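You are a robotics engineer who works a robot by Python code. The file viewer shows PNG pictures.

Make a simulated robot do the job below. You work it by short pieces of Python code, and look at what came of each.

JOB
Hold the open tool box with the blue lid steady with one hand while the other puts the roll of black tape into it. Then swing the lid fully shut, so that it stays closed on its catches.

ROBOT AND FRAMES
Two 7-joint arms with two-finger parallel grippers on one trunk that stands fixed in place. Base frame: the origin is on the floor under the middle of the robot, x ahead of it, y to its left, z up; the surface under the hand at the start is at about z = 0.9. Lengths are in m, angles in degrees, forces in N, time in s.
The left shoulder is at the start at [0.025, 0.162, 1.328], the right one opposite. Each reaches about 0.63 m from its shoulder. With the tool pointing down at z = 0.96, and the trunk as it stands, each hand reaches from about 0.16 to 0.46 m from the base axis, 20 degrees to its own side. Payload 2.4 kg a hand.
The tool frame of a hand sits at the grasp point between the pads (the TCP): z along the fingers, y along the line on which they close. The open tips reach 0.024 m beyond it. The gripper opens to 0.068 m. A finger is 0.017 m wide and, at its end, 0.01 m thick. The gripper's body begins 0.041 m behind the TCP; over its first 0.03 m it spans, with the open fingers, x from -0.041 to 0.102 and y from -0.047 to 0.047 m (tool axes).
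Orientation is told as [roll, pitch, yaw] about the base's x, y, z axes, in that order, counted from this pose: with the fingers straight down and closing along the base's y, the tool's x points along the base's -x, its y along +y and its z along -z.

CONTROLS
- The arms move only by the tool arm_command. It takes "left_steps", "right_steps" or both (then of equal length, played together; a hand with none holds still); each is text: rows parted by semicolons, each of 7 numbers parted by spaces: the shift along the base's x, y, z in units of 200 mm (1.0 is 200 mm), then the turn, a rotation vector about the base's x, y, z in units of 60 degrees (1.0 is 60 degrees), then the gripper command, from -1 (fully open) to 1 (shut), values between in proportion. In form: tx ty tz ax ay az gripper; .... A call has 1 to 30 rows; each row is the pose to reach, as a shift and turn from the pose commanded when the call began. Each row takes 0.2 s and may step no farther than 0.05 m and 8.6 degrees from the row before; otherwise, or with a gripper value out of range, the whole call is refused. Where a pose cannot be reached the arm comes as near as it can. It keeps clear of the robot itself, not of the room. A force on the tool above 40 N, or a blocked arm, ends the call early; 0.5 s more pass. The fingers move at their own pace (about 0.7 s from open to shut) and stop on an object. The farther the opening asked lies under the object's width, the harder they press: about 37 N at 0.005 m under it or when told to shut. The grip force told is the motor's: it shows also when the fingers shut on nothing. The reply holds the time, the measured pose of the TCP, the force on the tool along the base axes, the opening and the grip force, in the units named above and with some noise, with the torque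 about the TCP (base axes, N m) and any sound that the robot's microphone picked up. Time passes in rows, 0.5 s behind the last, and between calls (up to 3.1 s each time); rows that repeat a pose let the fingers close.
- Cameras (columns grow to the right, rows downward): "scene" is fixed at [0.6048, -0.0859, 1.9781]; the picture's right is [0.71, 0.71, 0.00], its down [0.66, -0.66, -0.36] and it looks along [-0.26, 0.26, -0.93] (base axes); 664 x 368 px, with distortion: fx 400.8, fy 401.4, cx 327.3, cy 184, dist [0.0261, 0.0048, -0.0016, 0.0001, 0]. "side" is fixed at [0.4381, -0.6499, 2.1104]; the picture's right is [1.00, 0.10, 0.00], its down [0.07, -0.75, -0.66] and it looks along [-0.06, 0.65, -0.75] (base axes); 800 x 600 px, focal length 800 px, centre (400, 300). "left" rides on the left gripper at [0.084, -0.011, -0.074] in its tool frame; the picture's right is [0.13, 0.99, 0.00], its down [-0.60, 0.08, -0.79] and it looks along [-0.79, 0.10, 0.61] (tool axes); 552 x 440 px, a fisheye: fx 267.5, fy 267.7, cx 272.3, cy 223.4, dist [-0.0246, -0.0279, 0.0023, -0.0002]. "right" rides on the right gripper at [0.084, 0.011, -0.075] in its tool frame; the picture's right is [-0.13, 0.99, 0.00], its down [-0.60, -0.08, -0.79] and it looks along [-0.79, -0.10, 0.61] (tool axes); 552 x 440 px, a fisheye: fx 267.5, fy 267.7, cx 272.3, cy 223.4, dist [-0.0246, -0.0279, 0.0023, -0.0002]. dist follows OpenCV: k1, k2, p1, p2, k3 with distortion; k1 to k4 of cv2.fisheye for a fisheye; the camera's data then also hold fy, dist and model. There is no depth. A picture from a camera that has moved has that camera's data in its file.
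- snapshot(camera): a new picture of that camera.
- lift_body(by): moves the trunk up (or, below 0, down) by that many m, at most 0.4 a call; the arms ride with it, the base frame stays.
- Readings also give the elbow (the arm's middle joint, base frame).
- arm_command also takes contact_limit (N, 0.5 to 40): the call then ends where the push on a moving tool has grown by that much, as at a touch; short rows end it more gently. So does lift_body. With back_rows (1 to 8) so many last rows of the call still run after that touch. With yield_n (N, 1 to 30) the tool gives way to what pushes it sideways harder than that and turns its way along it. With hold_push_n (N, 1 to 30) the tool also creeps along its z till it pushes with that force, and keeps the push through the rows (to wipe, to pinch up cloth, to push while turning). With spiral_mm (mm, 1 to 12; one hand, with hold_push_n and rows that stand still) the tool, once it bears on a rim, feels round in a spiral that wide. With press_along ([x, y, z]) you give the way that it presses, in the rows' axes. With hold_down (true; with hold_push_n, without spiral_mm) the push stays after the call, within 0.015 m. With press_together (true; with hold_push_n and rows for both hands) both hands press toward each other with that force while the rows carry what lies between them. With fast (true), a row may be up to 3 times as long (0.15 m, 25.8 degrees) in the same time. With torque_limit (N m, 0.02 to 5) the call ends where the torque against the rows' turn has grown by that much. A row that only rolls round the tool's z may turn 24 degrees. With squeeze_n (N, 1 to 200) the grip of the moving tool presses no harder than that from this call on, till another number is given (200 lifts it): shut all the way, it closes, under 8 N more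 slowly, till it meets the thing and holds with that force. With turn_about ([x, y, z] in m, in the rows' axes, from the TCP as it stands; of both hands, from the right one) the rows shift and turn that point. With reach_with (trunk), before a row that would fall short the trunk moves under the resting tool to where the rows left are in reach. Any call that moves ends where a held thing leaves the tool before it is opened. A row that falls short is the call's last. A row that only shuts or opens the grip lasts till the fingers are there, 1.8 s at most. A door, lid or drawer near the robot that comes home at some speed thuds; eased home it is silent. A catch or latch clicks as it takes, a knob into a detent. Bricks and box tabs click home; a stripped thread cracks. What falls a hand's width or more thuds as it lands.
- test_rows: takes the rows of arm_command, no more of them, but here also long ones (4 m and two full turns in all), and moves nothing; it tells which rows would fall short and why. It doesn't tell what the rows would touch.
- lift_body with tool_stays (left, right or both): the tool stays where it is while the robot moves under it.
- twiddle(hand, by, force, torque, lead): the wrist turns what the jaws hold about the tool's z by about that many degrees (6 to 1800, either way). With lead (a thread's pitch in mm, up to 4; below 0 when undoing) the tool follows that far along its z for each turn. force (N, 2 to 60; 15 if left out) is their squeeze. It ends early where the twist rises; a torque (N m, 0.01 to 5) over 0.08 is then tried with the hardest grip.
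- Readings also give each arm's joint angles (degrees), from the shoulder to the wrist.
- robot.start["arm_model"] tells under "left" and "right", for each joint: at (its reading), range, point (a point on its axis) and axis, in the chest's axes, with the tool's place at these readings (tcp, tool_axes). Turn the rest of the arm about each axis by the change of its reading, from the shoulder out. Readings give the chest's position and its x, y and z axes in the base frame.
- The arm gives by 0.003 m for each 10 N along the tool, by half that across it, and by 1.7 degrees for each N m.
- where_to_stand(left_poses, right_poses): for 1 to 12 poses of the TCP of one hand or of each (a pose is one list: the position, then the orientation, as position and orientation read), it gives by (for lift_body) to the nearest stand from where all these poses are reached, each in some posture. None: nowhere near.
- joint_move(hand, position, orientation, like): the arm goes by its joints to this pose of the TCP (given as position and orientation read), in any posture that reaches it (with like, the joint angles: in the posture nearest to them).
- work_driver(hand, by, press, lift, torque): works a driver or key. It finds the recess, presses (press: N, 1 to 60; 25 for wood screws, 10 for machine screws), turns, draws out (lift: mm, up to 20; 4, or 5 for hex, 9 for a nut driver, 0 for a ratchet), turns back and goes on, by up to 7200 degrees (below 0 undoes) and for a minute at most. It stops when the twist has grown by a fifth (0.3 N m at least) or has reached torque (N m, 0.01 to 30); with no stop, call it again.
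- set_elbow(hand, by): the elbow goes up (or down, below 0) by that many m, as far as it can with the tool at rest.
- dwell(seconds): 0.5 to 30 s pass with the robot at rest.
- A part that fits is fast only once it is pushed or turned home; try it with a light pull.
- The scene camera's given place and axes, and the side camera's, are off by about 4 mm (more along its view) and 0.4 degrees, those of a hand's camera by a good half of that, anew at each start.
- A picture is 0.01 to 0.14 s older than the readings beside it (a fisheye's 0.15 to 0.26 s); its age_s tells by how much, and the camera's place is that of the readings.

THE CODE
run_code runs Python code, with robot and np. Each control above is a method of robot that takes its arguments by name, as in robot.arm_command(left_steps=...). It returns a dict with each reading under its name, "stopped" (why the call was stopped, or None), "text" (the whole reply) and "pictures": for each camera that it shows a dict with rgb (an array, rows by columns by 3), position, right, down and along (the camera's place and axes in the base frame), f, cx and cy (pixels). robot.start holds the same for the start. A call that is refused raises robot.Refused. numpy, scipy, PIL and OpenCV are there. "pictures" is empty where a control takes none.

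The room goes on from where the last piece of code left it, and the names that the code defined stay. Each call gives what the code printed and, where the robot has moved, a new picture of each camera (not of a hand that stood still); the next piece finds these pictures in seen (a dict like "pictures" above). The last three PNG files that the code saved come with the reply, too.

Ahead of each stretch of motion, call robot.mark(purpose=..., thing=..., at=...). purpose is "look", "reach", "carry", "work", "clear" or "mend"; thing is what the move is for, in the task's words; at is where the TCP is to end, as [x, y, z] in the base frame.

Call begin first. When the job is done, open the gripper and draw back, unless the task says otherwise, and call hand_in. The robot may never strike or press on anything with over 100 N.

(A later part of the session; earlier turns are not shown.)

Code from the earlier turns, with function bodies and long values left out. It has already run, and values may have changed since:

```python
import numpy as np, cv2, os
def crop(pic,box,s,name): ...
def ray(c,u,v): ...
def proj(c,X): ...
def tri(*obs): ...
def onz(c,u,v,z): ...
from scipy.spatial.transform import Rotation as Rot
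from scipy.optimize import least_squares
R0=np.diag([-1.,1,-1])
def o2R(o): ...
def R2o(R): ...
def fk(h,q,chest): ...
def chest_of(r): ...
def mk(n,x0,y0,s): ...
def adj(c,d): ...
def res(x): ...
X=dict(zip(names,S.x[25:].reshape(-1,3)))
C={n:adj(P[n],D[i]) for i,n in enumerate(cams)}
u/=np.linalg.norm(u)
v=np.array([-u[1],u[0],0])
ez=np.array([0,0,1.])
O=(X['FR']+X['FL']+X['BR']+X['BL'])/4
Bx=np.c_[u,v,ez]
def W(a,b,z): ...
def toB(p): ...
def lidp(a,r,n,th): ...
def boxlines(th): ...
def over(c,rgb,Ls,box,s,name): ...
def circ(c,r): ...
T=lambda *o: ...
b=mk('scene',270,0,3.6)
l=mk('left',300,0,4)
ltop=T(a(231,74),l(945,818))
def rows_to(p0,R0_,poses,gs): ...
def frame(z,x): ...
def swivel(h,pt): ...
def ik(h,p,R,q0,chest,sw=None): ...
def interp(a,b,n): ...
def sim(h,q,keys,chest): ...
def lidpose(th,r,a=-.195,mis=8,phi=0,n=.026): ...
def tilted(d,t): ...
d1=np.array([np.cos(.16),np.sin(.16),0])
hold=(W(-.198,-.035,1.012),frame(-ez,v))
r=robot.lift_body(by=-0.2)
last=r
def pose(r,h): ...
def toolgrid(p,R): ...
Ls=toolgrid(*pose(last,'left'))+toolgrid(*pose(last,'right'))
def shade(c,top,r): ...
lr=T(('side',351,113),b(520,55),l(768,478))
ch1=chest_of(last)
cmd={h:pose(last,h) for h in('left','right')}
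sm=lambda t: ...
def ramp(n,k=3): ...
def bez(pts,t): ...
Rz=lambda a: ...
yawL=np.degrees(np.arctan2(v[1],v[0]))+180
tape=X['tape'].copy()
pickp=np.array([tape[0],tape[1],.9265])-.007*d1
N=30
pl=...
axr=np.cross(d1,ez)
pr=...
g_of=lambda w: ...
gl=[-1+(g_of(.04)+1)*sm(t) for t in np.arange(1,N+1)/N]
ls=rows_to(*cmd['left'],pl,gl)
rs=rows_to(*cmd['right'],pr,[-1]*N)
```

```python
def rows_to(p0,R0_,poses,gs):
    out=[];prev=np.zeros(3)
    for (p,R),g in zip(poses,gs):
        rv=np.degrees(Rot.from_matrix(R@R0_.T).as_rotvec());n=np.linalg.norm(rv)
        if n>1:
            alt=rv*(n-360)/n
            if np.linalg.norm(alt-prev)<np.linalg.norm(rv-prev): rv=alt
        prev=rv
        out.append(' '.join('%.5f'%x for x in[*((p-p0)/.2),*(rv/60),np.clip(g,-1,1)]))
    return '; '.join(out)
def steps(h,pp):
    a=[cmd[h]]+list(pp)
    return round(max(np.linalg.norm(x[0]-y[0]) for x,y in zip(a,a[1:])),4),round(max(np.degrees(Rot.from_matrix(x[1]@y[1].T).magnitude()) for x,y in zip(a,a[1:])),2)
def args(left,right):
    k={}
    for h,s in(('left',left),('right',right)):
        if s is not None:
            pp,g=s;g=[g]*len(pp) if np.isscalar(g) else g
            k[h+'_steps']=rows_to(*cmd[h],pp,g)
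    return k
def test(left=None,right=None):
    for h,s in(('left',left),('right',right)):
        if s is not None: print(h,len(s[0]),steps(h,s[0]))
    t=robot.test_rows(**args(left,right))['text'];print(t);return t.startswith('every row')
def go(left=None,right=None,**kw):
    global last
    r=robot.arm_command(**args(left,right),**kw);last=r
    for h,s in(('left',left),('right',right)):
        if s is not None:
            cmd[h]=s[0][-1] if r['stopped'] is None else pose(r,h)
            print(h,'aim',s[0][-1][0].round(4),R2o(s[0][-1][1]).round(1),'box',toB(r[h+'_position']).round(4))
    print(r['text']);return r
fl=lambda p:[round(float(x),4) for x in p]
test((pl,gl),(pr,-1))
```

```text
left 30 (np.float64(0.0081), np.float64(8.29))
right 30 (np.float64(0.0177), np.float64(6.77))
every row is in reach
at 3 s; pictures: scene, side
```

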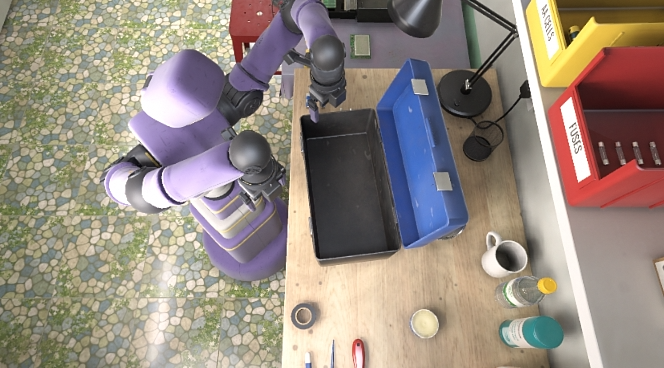

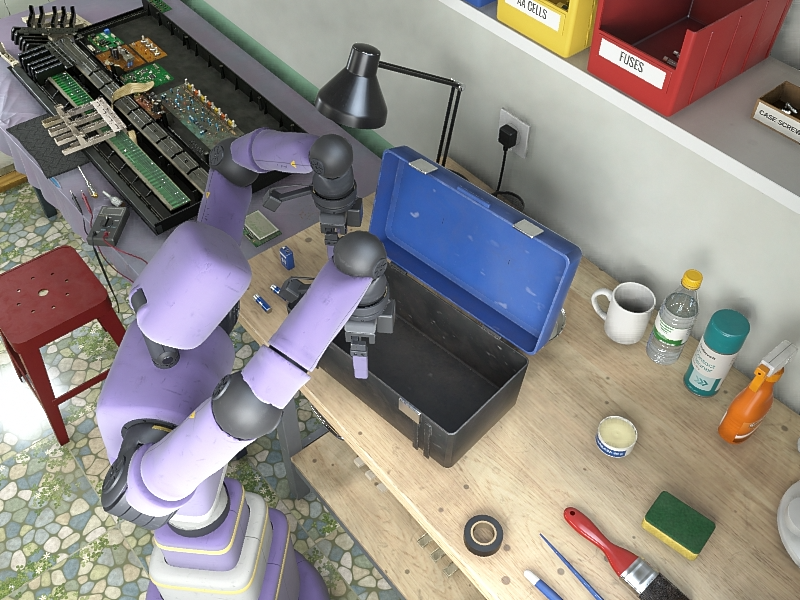

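```python
robot.mark(purpose='reach',thing='tool box with the blue lid (left hand) and roll of black tape (right hand)',at=fl(pl[-1][0]))
r=go((pl,gl),(pr,-1))
```

```text
left aim [0.185  0.3204 1.065 ] [   0.     0.  -127.8] box [-0.199  -0.0366  1.0637]
right aim [ 0.511  -0.0861  0.9815] [   0.    22.  -170.8] box [ 0.3095 -0.1594  0.9812]
time_s: 10.2
left_position: [0.1832, 0.3198, 1.0637]
left_orientation: [0.0, 0.0, -127.8]
left_force: [0.8, -0.1, 0.3]
left_ft_torque: [-0.01, 0.01, 0.02]
left_opening: 0.0391
left_grasp_force: 0.0
left_joint angles: [44.5, 134.4, -33.2, 132.7, -55.8, 78.1, 64.1]
left_elbow: [-0.0381, 0.3425, 1.2654]
right_position: [0.5098, -0.0888, 0.9812]
right_orientation: [0.0, 22.3, -170.7]
right_force: [0.6, -0.2, -0.4]
right_ft_torque: [0.02, 0.04, -0.01]
right_opening: 0.0678
right_grasp_force: 0.1
right_joint angles: [116.6, 18.8, -127.1, 70.9, -73.8, 52.2, 37.8]
right_elbow: [0.2631, -0.2172, 1.1941]
left joints allow a turn about the tool's z of: [250.0, -110.0]
right joints allow a turn about the tool's z of: [140.0, -210.0]
trunk travel left (down, up): [-0.34, 0.509]
chest position: [0.027, 0.0015, 1.1278]
chest axes: [[0.9955, -0.0001, -0.095], [0.0, 1.0, -0.0013], [0.095, 0.0013, 0.9955]]
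at 10 s; pictures: scene, right, left, side
```

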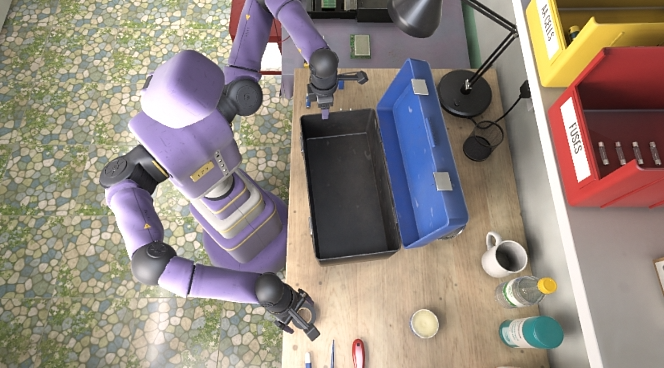

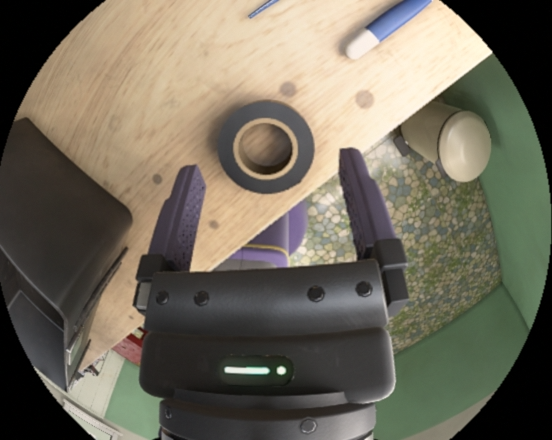

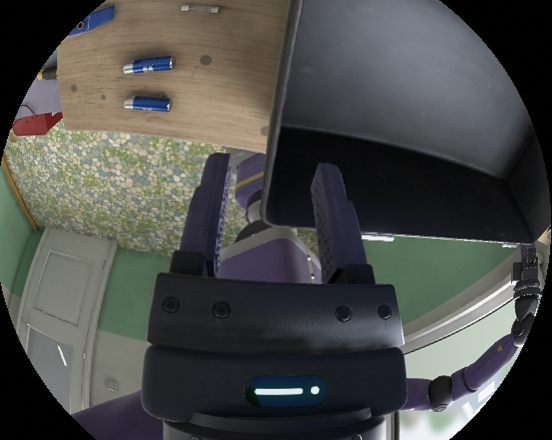

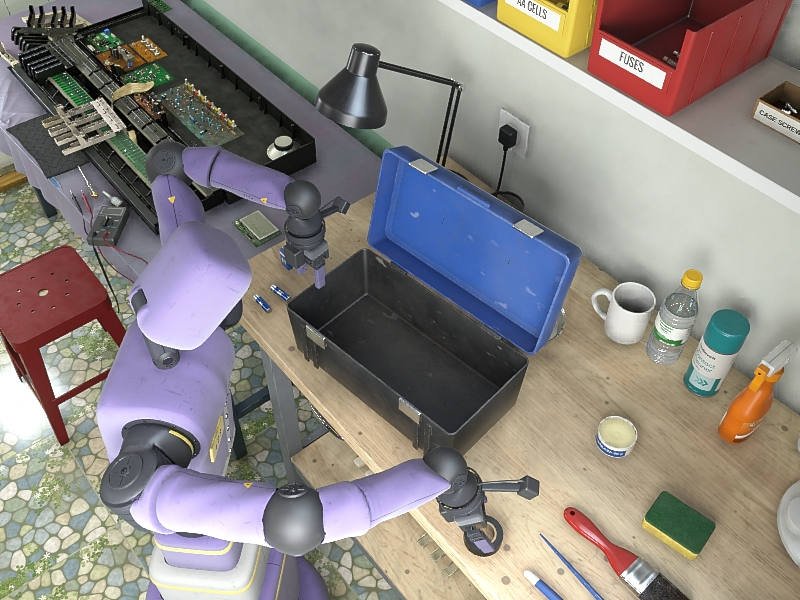

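```python
P2=dict(seen);r2=last
def fingers(p,R,w):
    return [[p+R@np.array([x,s*w/2,z]) for x,z in[(.0085,-.015),(.0085,.024),(-.0085,.024),(-.0085,-.015)]] for s in(1,-1)]
for h in('left','right'):
    p,R=pose(last,h);print(h,(P2[h]['position']-p)@R,(last['pictures'][h]['position']-p)@R if h in last['pictures'] else None)
over(P2['right'],P2['right']['rgb'],fingers(*pose(last,'right'),.0678)+[circ(X['tape'],.0312),circ(X['t1'],.003),circ(X['t2'],.003),circ(X['t4'],.003),circ(X['t5'],.003)],(140,70,400,260),4.5,'a.png')
over(P2['left'],(255*(P2['left']['rgb']/255.)**.6).astype(np.uint8),fingers(*pose(last,'left'),.0391)+boxlines(105.5)[1:2],(170,0,420,270),4,'b.png')
```

```text
left [ 0.08656482 -0.01272685 -0.075     ] None
right [ 0.08303498  0.01066218 -0.07327189] None
at 10 s; pictures: a.png, b.png
```

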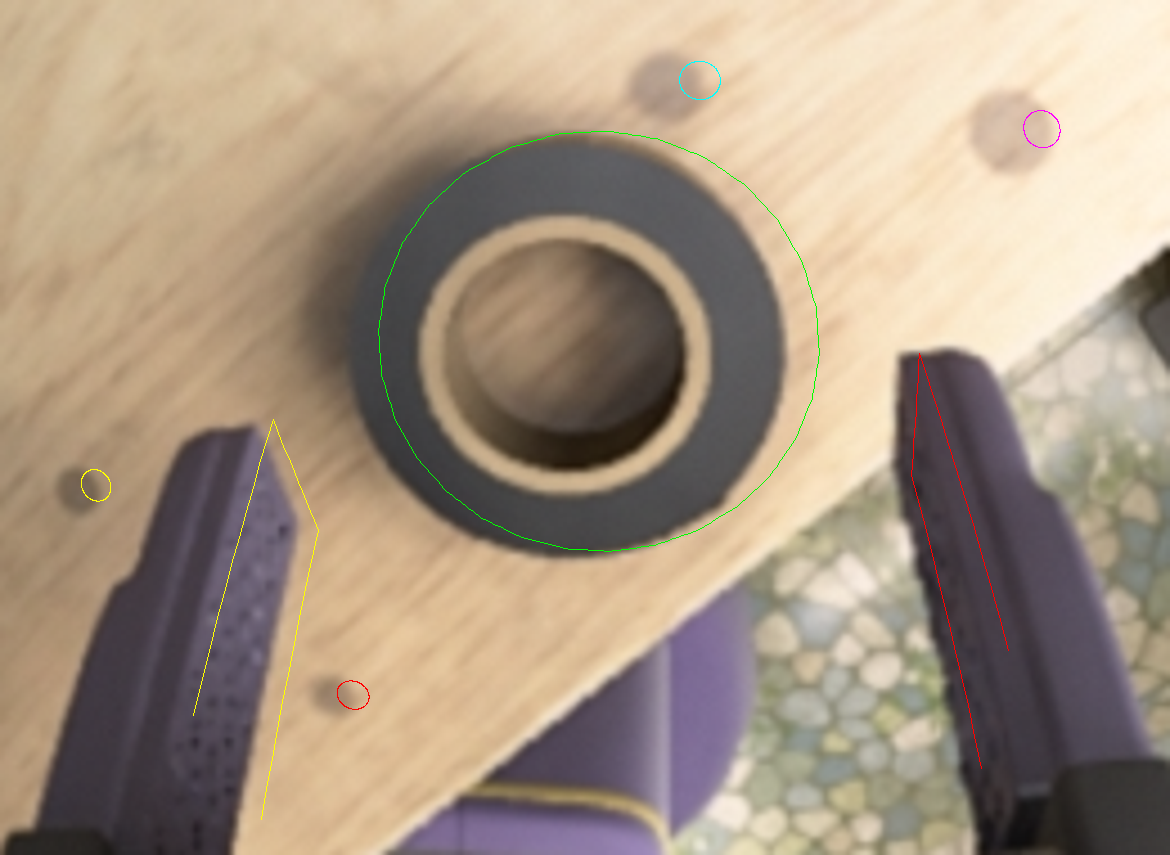

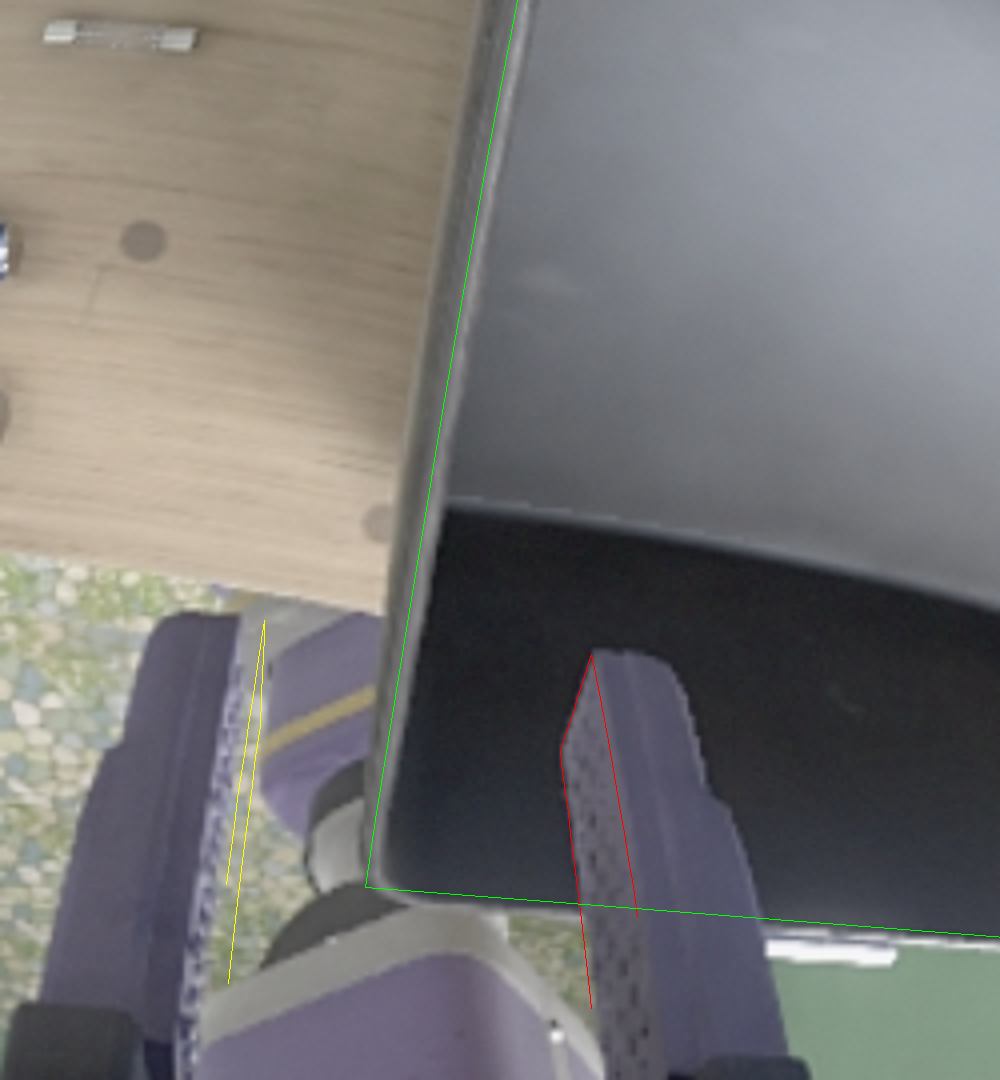

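```python
def camfix(c,p,R,w,obs):
    pts=[p+R@np.array([x,s*w/2,.024]) for s,x in[(1,.0085),(1,-.0085),(-1,.0085),(-1,-.0085)]]
    def f(d): return np.r_[((proj(adj(c,d),pts)-obs)/.6).ravel(),d[:3]/.0025,d[3:]/np.radians(.25)]
    s=least_squares(f,np.zeros(6),x_scale=.002);print('camfix',(s.x[:3]@R).round(4),np.degrees(s.x[3:]@R).round(2),s.fun[:8].round(1));return adj(c,s.x),np.r_[s.x[:3]@R,s.x[3:]@R]
m=mk('',140,70,4.5);p,R=pose(r2,'right')
cR,dR=camfix(P2['right'],p,R,.0678,np.array([m(*a)[1:] for a in[(899,354),(895,468),(254,425),(297,522)]]))
for z in(.914,.917,.92):
    q=[onz(cR,*m(*a)[1:],z) for a in[(419,352),(711,354),(566,215),(566,494)]];q2=[onz(cR,*m(*a)[1:],z) for a in[(348,345),(786,350)]]
    c=np.mean(q,0);print(z,c.round(4),'lat',((c-p)@R[:,1]).round(4),((np.mean(q2,0)-p)@R[:,1]).round(4),'fwd',((c-p)@d1).round(4),'dia',np.linalg.norm(q2[0]-q2[1]).round(4))
dots={'t2':(665,85),'t1':(1010,131),'t5':(78,492),'t4':(333,696)}
for k,a_ in dots.items(): print(k,(onz(cR,*m(*a_)[1:],.898)-X[k]).round(4))
print(R[:,1])
m2=mk('',170,0,4);p,R=pose(r2,'left')
cL,dL=camfix(P2['left'],p,R,.0415,np.array([m2(*a)[1:] for a in[(591,651),(561,748),(241,613),(243,712)]]))
for a_ in[(527,5),(480,255),(438,500),(400,740)]: print(toB(onz(cL,*m2(*a_)[1:],1.019)).round(4))
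print(toB(p))
```

```text
camfix [-0.0002  0.002   0.0001] [-0.05 -0.15 -0.02] [ 0.1 -1.3 -0.8  1.5 -0.2 -2.3  1.1  2.4]
0.914 [ 0.5162 -0.0827  0.914 ] lat -0.005 -0.0049 fwd 0.0073 dia 0.0627
0.917 [ 0.517  -0.0829  0.917 ] lat -0.0047 -0.0046 fwd 0.0081 dia 0.0616
0.92 [ 0.5178 -0.0831  0.92  ] lat -0.0044 -0.0042 fwd 0.0088 dia 0.0605
t2 [-0.0014  0.0028 -0.0001]
t1 [-0.0015  0.0029 -0.0001]
t5 [-0.0015  0.0016 -0.0001]
t4 [-0.0008  0.0016 -0.0001]
[ 0.16160382 -0.98685572  0.        ]
camfix [-0.0006  0.0014 -0.0003] [ 0.13 -0.08 -0.11] [ 0.2 -1.1 -0.6 -0.4  1.2 -0.3 -0.9  2. ]
[-0.1977  0.0445  1.019 ]
[-0.1977  0.0122  1.019 ]
[-0.1974 -0.0226  1.019 ]
[-0.1968 -0.0668  1.019 ]
[-0.19902443 -0.03658863  1.0637    ]
at 10 s; pictures: none, as the robot has not moved
```

```python
p,R=cmd['left'];tgt=p+.0022*u+np.array([0,0,-.051])
robot.mark(purpose='reach',thing='tool box with the blue lid',at=fl(tgt))
pp=[(p+(tgt-p)*s,R) for s in ramp(6,2)];g0=g_of(.04)
gs=[g0+(g_of(.024)-g0)*s for s in ramp(6,2)]+[1];pp+=[pp[-1]]
r=go((pp,gs),squeeze_n=25)
```

```text
left aim [0.1867 0.3191 1.014 ] [   0.     0.  -127.8] box [-0.1962 -0.0355  1.0137]
time_s: 13.7
left_position: [0.1861, 0.3189, 1.0137]
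left_orientation: [1.6, -0.2, -127.6]
left_force: [-2.6, 2.9, -0.2]
left_ft_torque: [-0.52, -0.61, 0.07]
left_opening: 0.0043
left_grasp_force: 22.6
left_joint angles: [42.0, 130.9, -42.9, 137.8, -65.7, 66.7, 68.4]
left_elbow: [-0.029, 0.3572, 1.2518]
right_position: [0.5094, -0.0886, 0.9808]
right_orientation: [0.0, 22.2, -170.7]
right_force: [0.0, -0.2, -0.6]
right_ft_torque: [-0.03, 0.03, 0.03]
right_opening: 0.0678
right_grasp_force: 0.1
right_joint angles: [116.4, 18.7, -127.0, 70.5, -73.7, 52.2, 37.5]
right_elbow: [0.2668, -0.2189, 1.1935]
left joints allow a turn about the tool's z of: [250.0, -110.0]
trunk travel left (down, up): [-0.34, 0.509]
chest position: [0.0261, 0.0022, 1.1278]
chest axes: [[0.9956, -0.0001, -0.0941], [-0.0001, 1.0, -0.0021], [0.0941, 0.0021, 0.9956]]
at 14 s; pictures: scene, left, side
```

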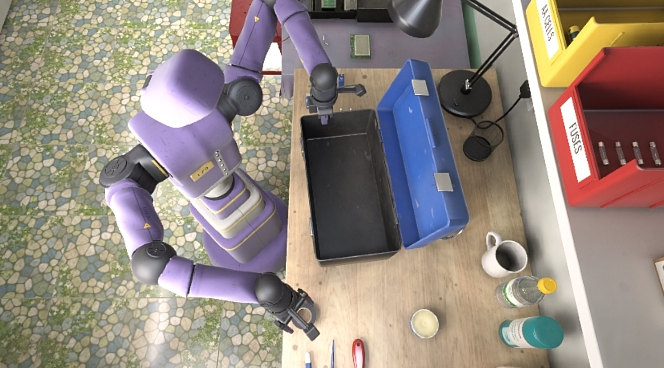

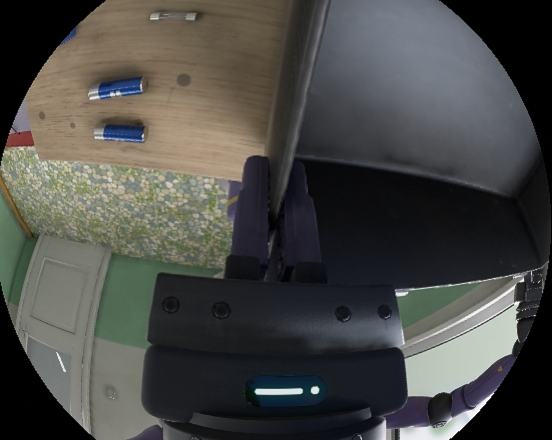

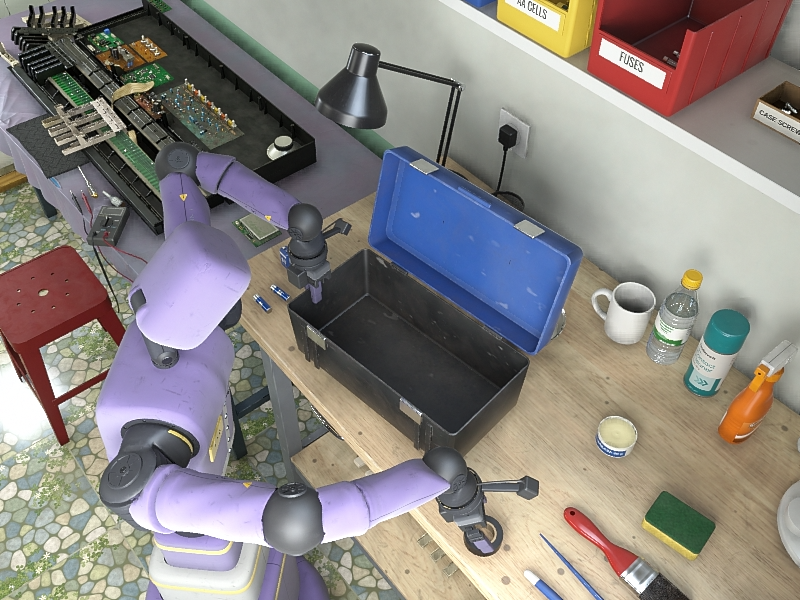

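```python
p,R=cmd['right'];dxy=-.0046*R[:,1]+.001*d1;tgt=p+dxy+[0,0,-.0545]
robot.mark(purpose='reach',thing='roll of black tape',at=fl(tgt))
pp=[(p+dxy*min(1,s*2.2)+np.array([0,0,-.0545])*s,R) for s in ramp(9,1)]
r=go(right=(pp,-1),contact_limit=6)
if r['stopped'] is None:
    r=go(right=([cmd['right']],1),squeeze_n=20)
```

```text
right aim [ 0.5113 -0.0814  0.927 ] [   0.    22.  -170.8] box [ 0.3058 -0.155   0.9266]
time_s: 16.5
left_position: [0.186, 0.3185, 1.0137]
left_orientation: [1.6, -0.2, -127.6]
left_force: [-2.5, 1.7, 0.7]
left_ft_torque: [-0.53, -0.56, 0.03]
left_opening: 0.0044
left_grasp_force: 22.6
left_joint angles: [42.0, 131.0, -42.9, 137.9, -65.7, 66.7, 68.5]
left_elbow: [-0.0276, 0.3546, 1.2525]
right_position: [0.5096, -0.0831, 0.9266]
right_orientation: [0.0, 22.0, -170.7]
right_force: [0.5, 0.5, 0.1]
right_ft_torque: [-0.04, 0.0, 0.01]
right_opening: 0.0678
right_grasp_force: 0.0
right_joint angles: [107.6, 17.8, -125.6, 68.5, -81.2, 48.2, 41.2]
right_elbow: [0.2746, -0.2163, 1.1624]
right joints allow a turn about the tool's z of: [140.0, -210.0]
trunk travel left (down, up): [-0.34, 0.509]
chest position: [0.0265, 0.0022, 1.1279]
chest axes: [[0.9955, -0.0002, -0.0944], [0.0, 1.0, -0.0021], [0.0944, 0.0021, 0.9955]]
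right aim [ 0.5113 -0.0814  0.927 ] [   0.    22.  -170.8] box [ 0.3057 -0.1554  0.9269]
time_s: 17.4
left_position: [0.186, 0.3185, 1.0137]
left_orientation: [1.6, -0.2, -127.6]
left_force: [-2.1, 1.0, -0.5]
left_mean force: [-1.78, 1.46, 0.18]
left_ft_torque: [-0.55, -0.57, 0.03]
left_opening: 0.0044
left_grasp_force: 22.2
left_joint angles: [42.0, 131.0, -42.8, 137.9, -65.7, 66.7, 68.5]
left_elbow: [-0.0274, 0.3562, 1.2553]
right_position: [0.5093, -0.0834, 0.9269]
right_orientation: [0.1, 21.8, -170.8]
right_force: [-0.7, 0.2, 3.1]
right_mean force: [-0.13, 0.39, 0.77]
right_ft_torque: [0.03, -0.02, -0.02]
right_opening: 0.0604
right_grasp_force: 17.3
right_joint angles: [107.6, 17.8, -125.6, 68.4, -81.1, 48.4, 41.0]
right_elbow: [0.2762, -0.2133, 1.1635]
right joints allow a turn about the tool's z of: [140.0, -210.0]
trunk travel left (down, up): [-0.34, 0.509]
chest position: [0.0263, 0.0022, 1.1279]
chest axes: [[0.9956, -0.0002, -0.0942], [0.0, 1.0, -0.0021], [0.0942, 0.0021, 0.9956]]
at 17 s; pictures: scene, right, side
```

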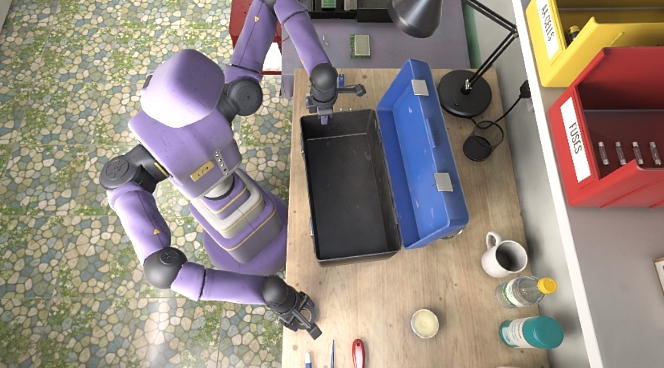

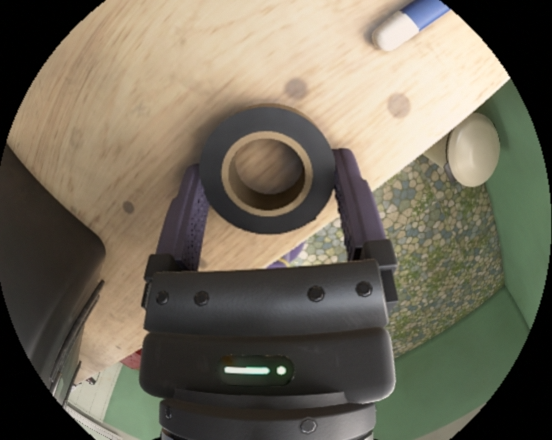

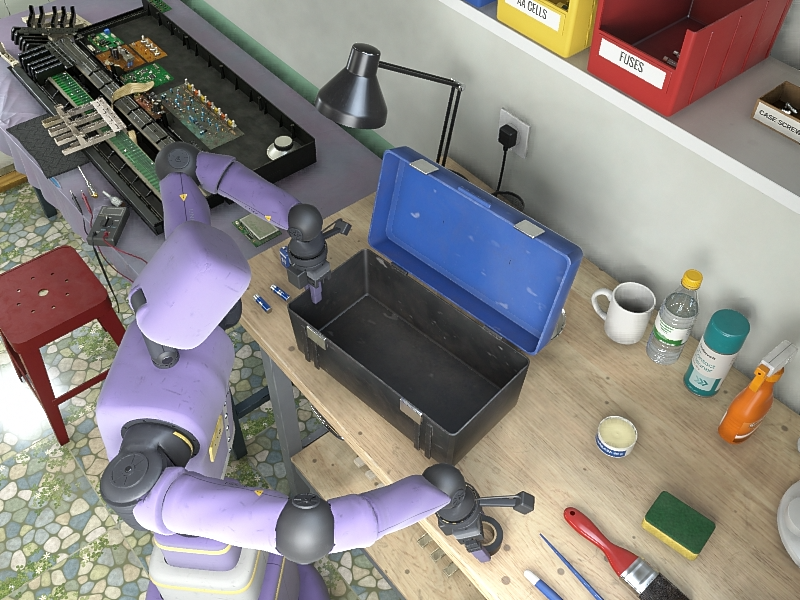

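```python
from scipy.interpolate import splev
from scipy.spatial import cKDTree
def grid(x,y,z,d=.004):
    return np.array(np.meshgrid(*[np.linspace(a,b,max(2,int(abs(b-a)/d)+1)) for a,b in(x,y,z)])).reshape(3,-1).T
def handpts(h,w,fing=True):
    yc=.011 if h=='right' else -.011
    G=[grid((-.02,.02),(-.047,.047),(-.085,-.04),.008),grid((-.041,-.02),(-.025,.025),(-.085,-.035),.008),grid((.08,.116),(yc-.022,yc+.022),(-.105,-.057),.008),grid((.03,.1),(yc-.01,yc+.01),(-.11,-.08),.008)]
    if fing: G+=[grid((-.0085,.0085),(s*w/2,s*(w/2+.013)),(-.04,.024)) for s in(1,-1)]
    G.append(np.array([[.036*np.cos(a),.036*np.sin(a),z] for a in np.linspace(0,6.28,24) for z in np.linspace(-.2,-.085,14)]))
    return np.vstack(G)
bw=np.vstack([grid((-.2,.203),(s*.1,s*.104),(.9,1.02)) for s in(1,-1)]+[grid((s*.197,s*.203),(-.104,.104),(.9,1.02)) for s in(1,-1)]+[grid((s*.092,s*.136),(-.112,-.104),(1.,1.022)) for s in(1,-1)])@Bx.T+O
def lidpts(th):
    G=np.vstack([grid((-.2,.2),(a,a+.003),(0,.053),.006) for a in(.003,.207)]+[grid((a,a+.003),(.003,.21),(0,.053)) for a in(-.2,.197)]+[grid((-.2,.2),(.003,.21),(.05,.053),.006),grid((-.09,.09),(.09,.125),(.053,.09),.01)])
    return np.array([lidp(*g,th) for g in G])
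TB=cKDTree(bw);TL=cKDTree(lidpts(105.5))
def spline(ctrl,ss,k=3):
    c=np.array(ctrl,float);n=len(c);k=min(k,n-1);t=np.r_[[0]*k,np.linspace(0,1,n-k+1),[1]*k]
    tt=np.linspace(0,1,500);q=np.array(splev(tt,(t,c.T,k))).T;L_=np.r_[0,np.cumsum(np.linalg.norm(np.diff(q,axis=0),axis=1))]
    return [np.array([np.interp(s*L_[-1],L_,q[:,i]) for i in range(3)]) for s in ss]
p,R=cmd['right'];d2=v+.12*u;d2/=np.linalg.norm(d2);dy=np.degrees(np.arctan2(d2[1],d2[0])-.16)
ss=ramp(24,4)
ps=spline([p,p+[0,0,.07],W(.27,-.15,1.10),W(.17,-.09,1.10),W(.075,-.025,1.09),W(.07,-.008,1.0),W(.07,-.005,.955)],ss)
pc=[(a,Rz(dy*sm(np.clip((s-.1)/.65,0,1)))@R) for a,s in zip(ps,ss)]
tp=(np.vstack([circ([.517,-.083,z],.0312) for z in(.898,.917)])-pose(last,'right')[0])@R
H=np.vstack([handpts('right',.06),tp]);q=np.array(last['right_joint angles'])
for a,Ra in pc:
    Wp=H@Ra.T+a;q,e,pt=ik('right',a,Ra,q,ch1)
    print(toB(a).round(3),'box %.3f lid %.3f fore %.3f'%(TB.query(Wp)[0].min(),TL.query(Wp)[0].min(),TB.query(np.linspace(pt[3],pt[5],20))[0].min()-.04),q.round(0),round(e,1))
test(right=(pc+[(pc[-1][0]-.03*ez,pc[-1][1])],1))
```

```text
[ 0.306 -0.153  0.932] box 0.062 lid 0.241 fore 0.090 [ 107.   16. -125.   65.  -80.   50.   39.] 0.0
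[ 0.306 -0.153  0.942] box 0.061 lid 0.239 fore 0.095 [ 108.   16. -124.   65.  -79.   51.   39.] 0.0
[ 0.305 -0.153  0.957] box 0.061 lid 0.237 fore 0.104 [ 110.   17. -123.   66.  -78.   52.   38.] 0.0
[ 0.303 -0.152  0.977] box 0.059 lid 0.235 fore 0.116 [ 112.   17. -122.   67.  -77.   55.   38.] 0.0
[ 0.298 -0.152  1.001] box 0.057 lid 0.234 fore 0.132 [ 116.   17. -121.   68.  -75.   58.   37.] 0.0
[ 0.291 -0.15   1.025] box 0.056 lid 0.228 fore 0.150 [ 118.   18. -119.   68.  -74.   61.   35.] 0.0
[ 0.282 -0.147  1.047] box 0.048 lid 0.222 fore 0.167 [ 121.   17. -118.   69.  -72.   63.   33.] 0.0
[ 0.268 -0.143  1.068] box 0.040 lid 0.217 fore 0.183 [ 123.   17. -116.   69.  -70.   66.   30.] 0.0
[ 0.251 -0.136  1.084] box 0.041 lid 0.211 fore 0.194 [ 125.   15. -114.   69.  -69.   68.   28.] 0.0
[ 0.231 -0.125  1.094] box 0.045 lid 0.199 fore 0.200 [ 125.   13. -112.   69.  -67.   69.   26.] 0.0
[ 0.21  -0.113  1.098] box 0.049 lid 0.180 fore 0.201 [ 126.   11. -110.   69.  -67.   69.   25.] 0.0
[ 0.188 -0.1    1.099] box 0.050 lid 0.164 fore 0.198 [ 125.    8. -109.   68.  -66.   69.   23.] 0.0
[ 0.167 -0.087  1.098] box 0.048 lid 0.151 fore 0.193 [ 125.    4. -107.   66.  -65.   69.   22.] 0.0
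[ 0.147 -0.073  1.096] box 0.046 lid 0.141 fore 0.189 [ 124.    1. -106.   64.  -65.   69.   20.] 0.0
[ 0.126 -0.06   1.093] box 0.047 lid 0.130 fore 0.185 [ 123.   -4. -105.   61.  -65.   69.   19.] 0.0
[ 0.107 -0.046  1.085] box 0.047 lid 0.119 fore 0.176 [ 122.   -8. -105.   58.  -65.   69.   19.] 0.0
[ 0.091 -0.033  1.071] box 0.049 lid 0.103 fore 0.163 [ 120.  -12. -105.   54.  -65.   68.   19.] 0.0
[ 0.081 -0.023  1.051] box 0.053 lid 0.091 fore 0.144 [ 118.  -16. -107.   52.  -66.   66.   20.] 0.0
[ 0.075 -0.016  1.028] box 0.040 lid 0.084 fore 0.123 [ 115.  -18. -109.   50.  -68.   63.   21.] 0.0
[ 0.072 -0.011  1.004] box 0.034 lid 0.081 fore 0.100 [ 111.  -20. -111.   49.  -69.   61.   21.] 0.0
[ 0.07  -0.008  0.985] box 0.029 lid 0.062 fore 0.081 [ 108.  -21. -112.   47.  -70.   59.   21.] 0.0
[ 0.07  -0.006  0.97 ] box 0.025 lid 0.049 fore 0.067 [ 106.  -22. -113.   46.  -71.   57.   21.] 0.0
[ 0.07  -0.005  0.96 ] box 0.023 lid 0.040 fore 0.058 [ 105.  -23. -114.   45.  -72.   56.   21.] 0.0
[ 0.07  -0.005  0.955] box 0.023 lid 0.036 fore 0.054 [ 104.  -23. -115.   45.  -72.   56.   21.] 0.0
right 25 (np.float64(0.03), np.float64(4.17))
every row is in reach
at 17 s; pictures: scene, side
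```

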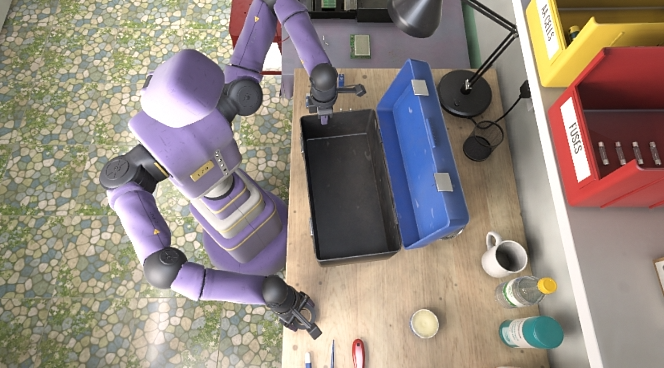

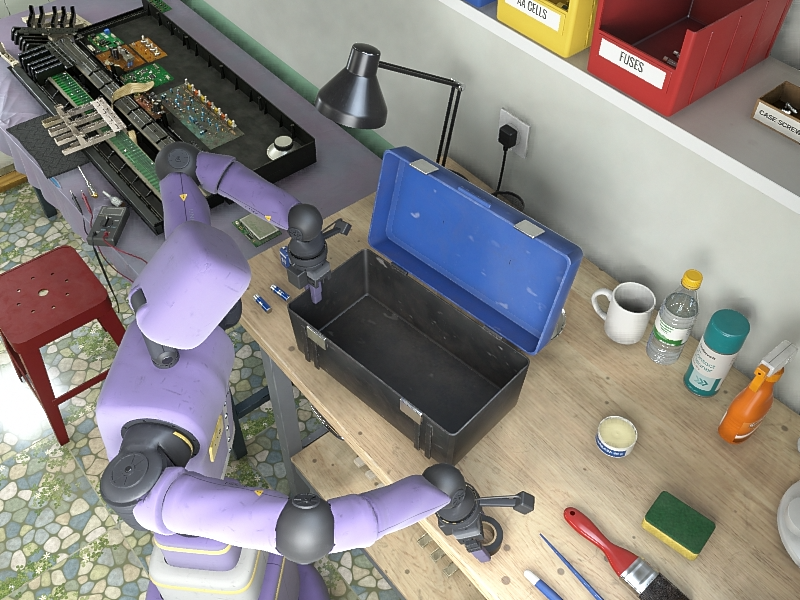

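```python
robot.mark(purpose='carry',thing='roll of black tape',at=fl(W(.07,-.005,.932)))
r=go(right=(pc,1))
```

```text
right aim [0.4152 0.1799 0.955 ] [   0.    22.  -134.6] box [ 0.0712 -0.0053  0.9547]
time_s: 23.1
left_position: [0.186, 0.3184, 1.0137]
left_orientation: [1.6, -0.2, -127.6]
left_force: [-0.9, -0.9, 0.0]
left_ft_torque: [-0.54, -0.56, 0.02]
left_opening: 0.0044
left_grasp_force: 22.6
left_joint angles: [42.0, 131.0, -42.5, 138.1, -65.6, 66.9, 68.8]
left_elbow: [-0.0287, 0.3549, 1.2517]
right_position: [0.4159, 0.1789, 0.9547]
right_orientation: [0.0, 22.1, -134.8]
right_force: [0.5, 0.1, -0.2]
right_ft_torque: [0.02, 0.03, -0.02]
right_opening: 0.0604
right_grasp_force: 17.8
right_joint angles: [105.6, -20.5, -114.2, 50.6, -73.4, 55.0, 24.4]
right_elbow: [0.2546, -0.057, 1.1553]
right joints allow a turn about the tool's z of: [150.0, -190.0]
trunk travel left (down, up): [-0.34, 0.509]
chest position: [0.0263, 0.0037, 1.1263]
chest axes: [[0.9955, -0.0003, -0.0946], [0.0, 1.0, -0.003], [0.0946, 0.003, 0.9955]]
at 23 s; pictures: scene, right, side
```

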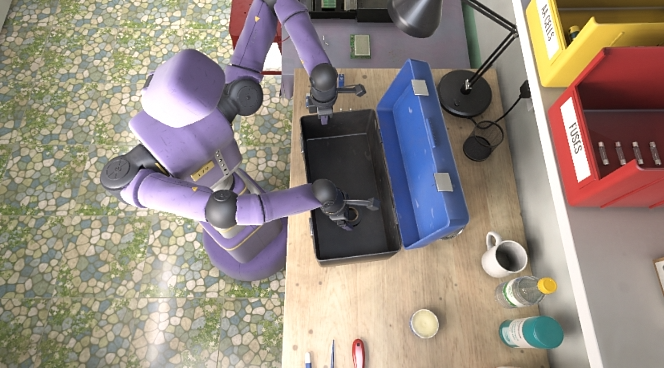

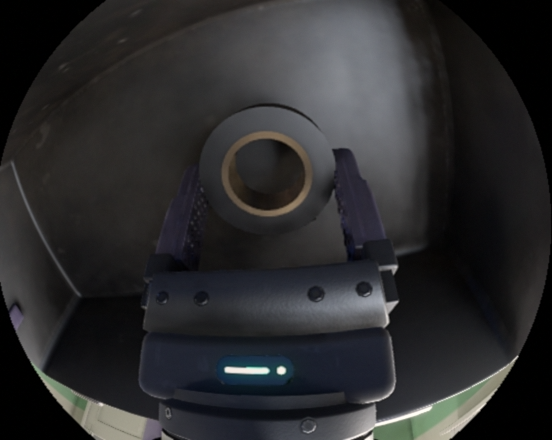

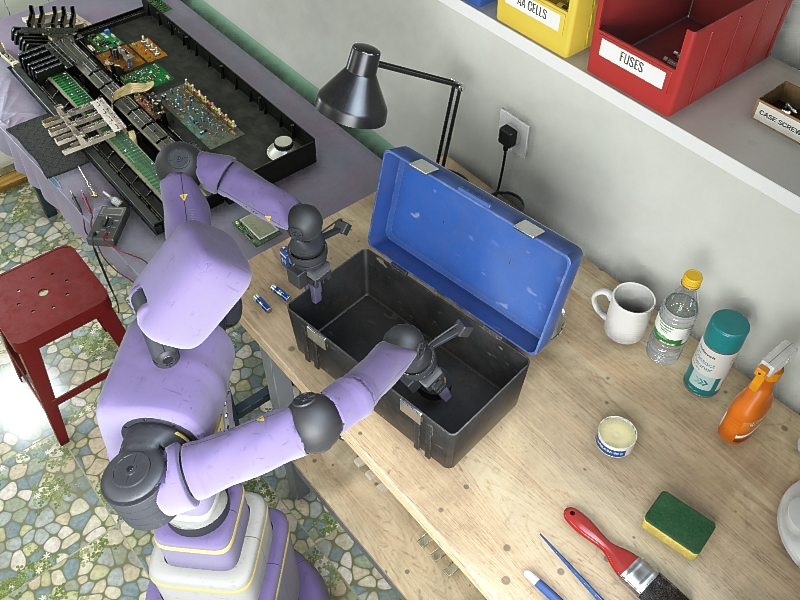

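```python
p,R=cmd['right']
pp=[(np.array([p[0],p[1],z]),R) for z in(.95,.945,.94,.937,.935,.9335,.932,.9305,.929,.9275)]
r=go(right=(pp,1),contact_limit=3)
```

```text
right aim [0.4152 0.1799 0.9275] [   0.    22.  -134.6] box [ 0.0691 -0.0066  0.9312]
time_s: 25.6
left_position: [0.1859, 0.3185, 1.0137]
left_orientation: [2.4, -0.2, -127.6]
left_force: [-2.4, 2.6, -0.4]
left_ft_torque: [-0.34, -0.51, 0.06]
left_opening: 0.0039
left_grasp_force: 20.7
left_joint angles: [42.9, 131.3, -43.3, 138.3, -65.3, 66.2, 68.2]
left_elbow: [-0.0295, 0.3511, 1.2485]
right_position: [0.4135, 0.1792, 0.9312]
right_orientation: [0.0, 22.1, -134.8]
right_force: [0.3, -1.0, -0.2]
right_ft_torque: [0.02, -0.01, 0.02]
right_opening: 0.0604
right_grasp_force: 17.6
right_joint angles: [102.5, -20.8, -116.3, 50.3, -75.2, 52.4, 25.2]
right_elbow: [0.2555, -0.0537, 1.142]
right joints allow a turn about the tool's z of: [150.0, -190.0]
trunk travel left (down, up): [-0.34, 0.509]
chest position: [0.0257, 0.0034, 1.1273]
chest axes: [[0.9955, -0.0002, -0.0944], [-0.0001, 1.0, -0.0036], [0.0944, 0.0036, 0.9955]]
stopped in row 10 (right hand): the force on the tool changed by as much as was asked; the commanded pose now lies on the row's line, as far along as the tool got
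at 26 s; pictures: scene, right, side
```

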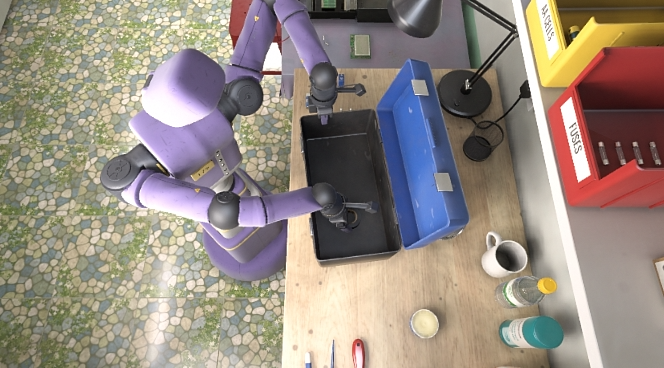

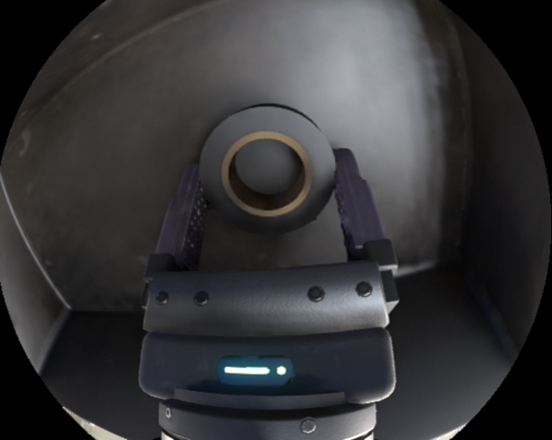

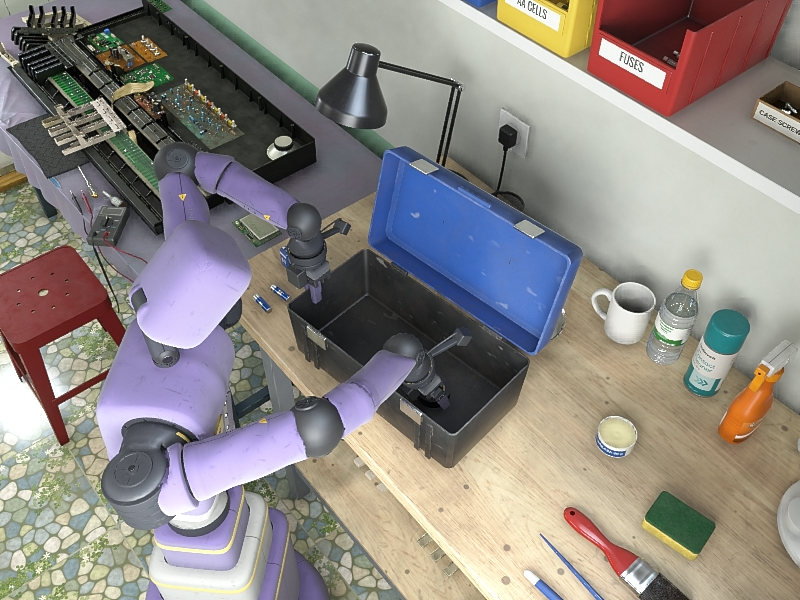

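```python
cmd['right']=(np.array([.4152,.1799,.9315]),pc[-1][1])
p,R=cmd['right'];wait=W(.08,-.18,1.105)
ps=spline([p,p+[0,0,.06],W(.07,-.02,1.09),W(.075,-.09,1.105),wait],ramp(15,3))
po=[(p,R)]+[(a,R) for a in ps]
H=handpts('right',.068);print([round(TB.query(H@R.T+a)[0].min(),3) for a in ps])
if test(right=(po,-1)):
    robot.mark(purpose='clear',thing='roll of black tape',at=fl(wait))
    r=go(right=(po,-1))
```

```text
[np.float64(0.022), np.float64(0.022), np.float64(0.025), np.float64(0.032), np.float64(0.037), np.float64(0.047), np.float64(0.063), np.float64(0.061), np.float64(0.056), np.float64(0.053), np.float64(0.056), np.float64(0.065), np.float64(0.074), np.float64(0.081), np.float64(0.085)]
right 16 (np.float64(0.0249), np.float64(0.0))
every row is in reach
right aim [0.3158 0.0355 1.105 ] [   0.    22.  -134.6] box [ 0.08   -0.1818  1.1029]
time_s: 30.1
left_position: [0.1861, 0.3187, 1.0129]
left_orientation: [2.4, -0.4, -127.5]
left_force: [-1.5, 1.6, -0.7]
left_ft_torque: [-0.41, -0.44, 0.07]
left_opening: 0.0039
left_grasp_force: 20.5
left_joint angles: [42.8, 131.1, -43.4, 137.8, -65.2, 66.4, 67.9]
left_elbow: [-0.026, 0.3548, 1.2522]
right_position: [0.3147, 0.0341, 1.1029]
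right_orientation: [0.0, 21.9, -134.8]
right_force: [0.2, 0.6, 0.1]
right_ft_torque: [0.02, 0.04, -0.01]
right_opening: 0.0681
right_grasp_force: 0.1
right_joint angles: [137.3, 22.0, -102.4, 112.0, -66.8, 64.1, 41.9]
right_elbow: [0.2173, -0.2244, 1.2785]
right joints allow a turn about the tool's z of: [170.0, -220.0]
trunk travel left (down, up): [-0.34, 0.509]
chest position: [0.0264, 0.0043, 1.1274]
chest axes: [[0.9956, -0.0002, -0.0939], [0.0, 1.0, -0.0024], [0.0939, 0.0024, 0.9956]]
at 30 s; pictures: scene, right, side
```

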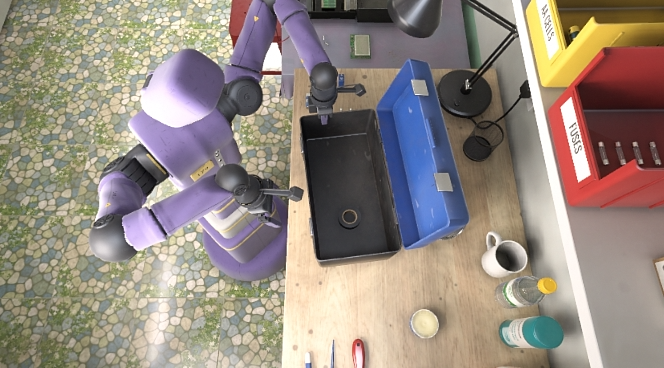

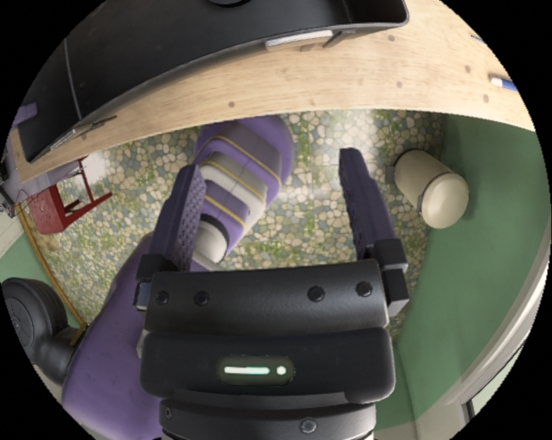

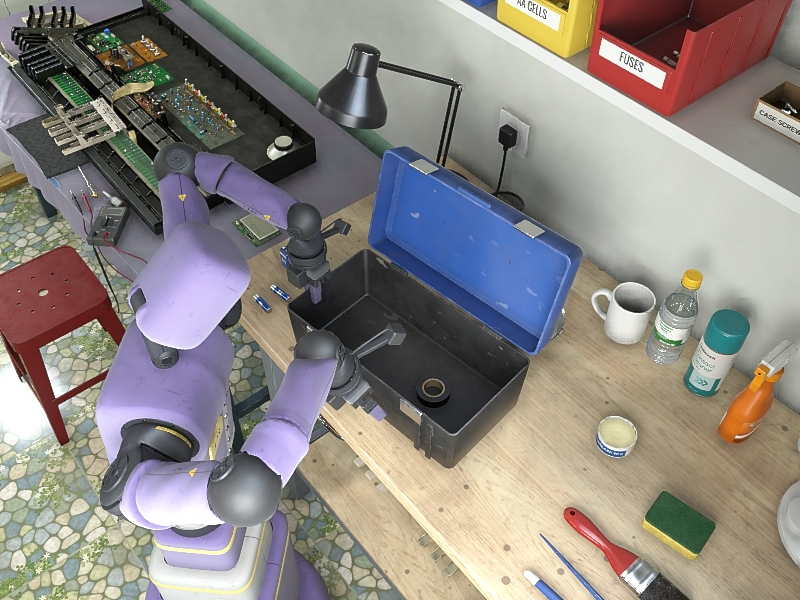

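```python
lc=lr[0];lt=ltop[0]
lamp=np.vstack([shade(lc+(lt-lc)*t,lt+(lt-lc),rr) for t,rr in[(0,.02),(0,.045),(0,.068),(.15,.068),(.3,.058),(.5,.045),(.7,.03),(1,.03)]]);TP=cKDTree(lamp)
p,R=cmd['left'];pre=lidpose(105.5,.10,-.243,mis=6,n=.022)
ss=ramp(22,3)
ps=spline([p,p+[0,0,.035],W(-.205,-.03,1.08),W(-.25,.01,1.09),W(-.258,.10,1.10),pre[0]-.012*pre[1][:,2],pre[0]],ss)
rv=Rot.from_matrix(pre[1]@R.T).as_rotvec();rr=np.r_[[0]*3,ramp(18,2),1]
pl2=[(a,Rot.from_rotvec(rv*s).as_matrix()@R) for a,s in zip(ps,rr)]
ws=np.r_[[.03]*8,np.linspace(.03,.0678,8),[.0678]*6]
q=np.array(last['left_joint angles'])
for (a,Ra),w in zip(pl2,ws):
    Wp=handpts('left',w)@Ra.T+a;q,e,pt=ik('left',a,Ra,q,ch1)
    print(toB(a).round(3),'box %.3f lid %.3f lamp %.3f fore %.3f'%(TB.query(Wp)[0].min(),TL.query(Wp)[0].min(),TP.query(Wp)[0].min(),TP.query(np.linspace(pt[3],pt[5],20))[0].min()-.04),q.round(0),round(e,1),toB(pt[3]).round(2))
pl2=[(p,R)]+pl2;gl2=[g_of(.03)]+[g_of(w) for w in ws]
test((pl2,gl2))
```

```text
[-0.196 -0.035  1.018] box 0.008 lid 0.039 lamp 0.128 fore 0.161 [ 40. 130. -40. 136. -66.  69.  69.] 0.0 [-0.38 -0.13  1.25]
[-0.196 -0.035  1.024] box 0.008 lid 0.041 lamp 0.123 fore 0.160 [ 40. 130. -39. 135. -64.  70.  68.] 0.0 [-0.38 -0.13  1.26]
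[-0.197 -0.035  1.035] box 0.009 lid 0.043 lamp 0.115 fore 0.158 [ 41. 131. -37. 135. -62.  72.  67.] 0.0 [-0.38 -0.14  1.26]
[-0.198 -0.033  1.049] box 0.011 lid 0.043 lamp 0.103 fore 0.149 [ 43. 132. -37. 132. -58.  75.  65.] 0.0 [-0.39 -0.14  1.26]
[-0.202 -0.031  1.062] box 0.021 lid 0.040 lamp 0.092 fore 0.133 [ 45. 132. -38. 127. -53.  78.  64.] 0.0 [-0.39 -0.15  1.26]
[-0.209 -0.025  1.073] box 0.030 lid 0.042 lamp 0.085 fore 0.109 [ 47. 132. -41. 121. -47.  81.  62.] 0.0 [-0.4  -0.15  1.25]
[-0.218 -0.018  1.08 ] box 0.038 lid 0.055 lamp 0.080 fore 0.084 [ 50. 132. -45. 115. -42.  84.  60.] 0.0 [-0.4  -0.15  1.24]
[-0.227 -0.008  1.084] box 0.043 lid 0.073 lamp 0.060 fore 0.060 [ 51. 131. -49. 109. -38.  86.  59.] 0.0 [-0.4  -0.15  1.24]
[-0.236  0.003  1.087] box 0.048 lid 0.080 lamp 0.038 fore 0.039 [ 52. 129. -52. 102. -33.  89.  59.] 0.0 [-0.4  -0.15  1.23]
[-0.242  0.015  1.089] box 0.053 lid 0.070 lamp 0.021 fore 0.023 [ 52. 127. -55.  95. -29.  91.  59.] 0.0 [-0.4  -0.14  1.22]
[-0.247  0.028  1.091] box 0.057 lid 0.065 lamp 0.009 fore 0.013 [ 53. 124. -58.  88. -24.  93.  60.] 0.0 [-0.4  -0.13  1.22]
[-0.251  0.041  1.093] box 0.060 lid 0.057 lamp 0.009 fore 0.011 [ 53. 122. -60.  81. -20.  95.  62.] 0.0 [-0.4  -0.12  1.21]
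[-0.253  0.055  1.095] box 0.064 lid 0.043 lamp 0.014 fore 0.015 [ 53. 119. -62.  74. -15.  97.  65.] 0.0 [-0.4  -0.11  1.2 ]
[-0.254  0.069  1.097] box 0.066 lid 0.030 lamp 0.025 fore 0.024 [ 54. 116. -65.  68. -10.  98.  68.] 0.0 [-0.4  -0.1   1.19]
[-0.255  0.083  1.099] box 0.069 lid 0.021 lamp 0.037 fore 0.034 [ 54. 113. -67.  63.  -5.  98.  72.] 0.0 [-0.39 -0.1   1.18]
[-0.256  0.096  1.101] box 0.074 lid 0.020 lamp 0.049 fore 0.045 [ 55. 111. -69.  59.  -0.  98.  76.] 0.0 [-0.39 -0.09  1.17]
[-0.256  0.11   1.103] box 0.079 lid 0.024 lamp 0.059 fore 0.056 [ 56. 109. -72.  55.   5.  97.  80.] 0.0 [-0.39 -0.09  1.17]
[-0.256  0.124  1.105] box 0.083 lid 0.028 lamp 0.064 fore 0.066 [ 57. 107. -75.  53.  11.  95.  85.] 0.0 [-0.39 -0.08  1.16]
[-0.254  0.138  1.108] box 0.087 lid 0.030 lamp 0.068 fore 0.074 [ 58. 107. -77.  53.  17.  91.  88.] 0.0 [-0.38 -0.08  1.16]
[-0.251  0.148  1.11 ] box 0.091 lid 0.029 lamp 0.067 fore 0.078 [ 59. 107. -79.  54.  20.  87.  91.] 0.0 [-0.38 -0.08  1.16]
[-0.246  0.153  1.11 ] box 0.093 lid 0.021 lamp 0.065 fore 0.080 [ 59. 106. -79.  55.  22.  85.  92.] 0.0 [-0.38 -0.08  1.16]
[-0.243  0.154  1.11 ] box 0.093 lid 0.018 lamp 0.064 fore 0.078 [ 59. 106. -78.  55.  22.  84.  92.] 0.0 [-0.38 -0.08  1.16]
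left 23 (np.float64(0.014), np.float64(8.26))
every row is in reach
at 30 s; pictures: scene, side
```

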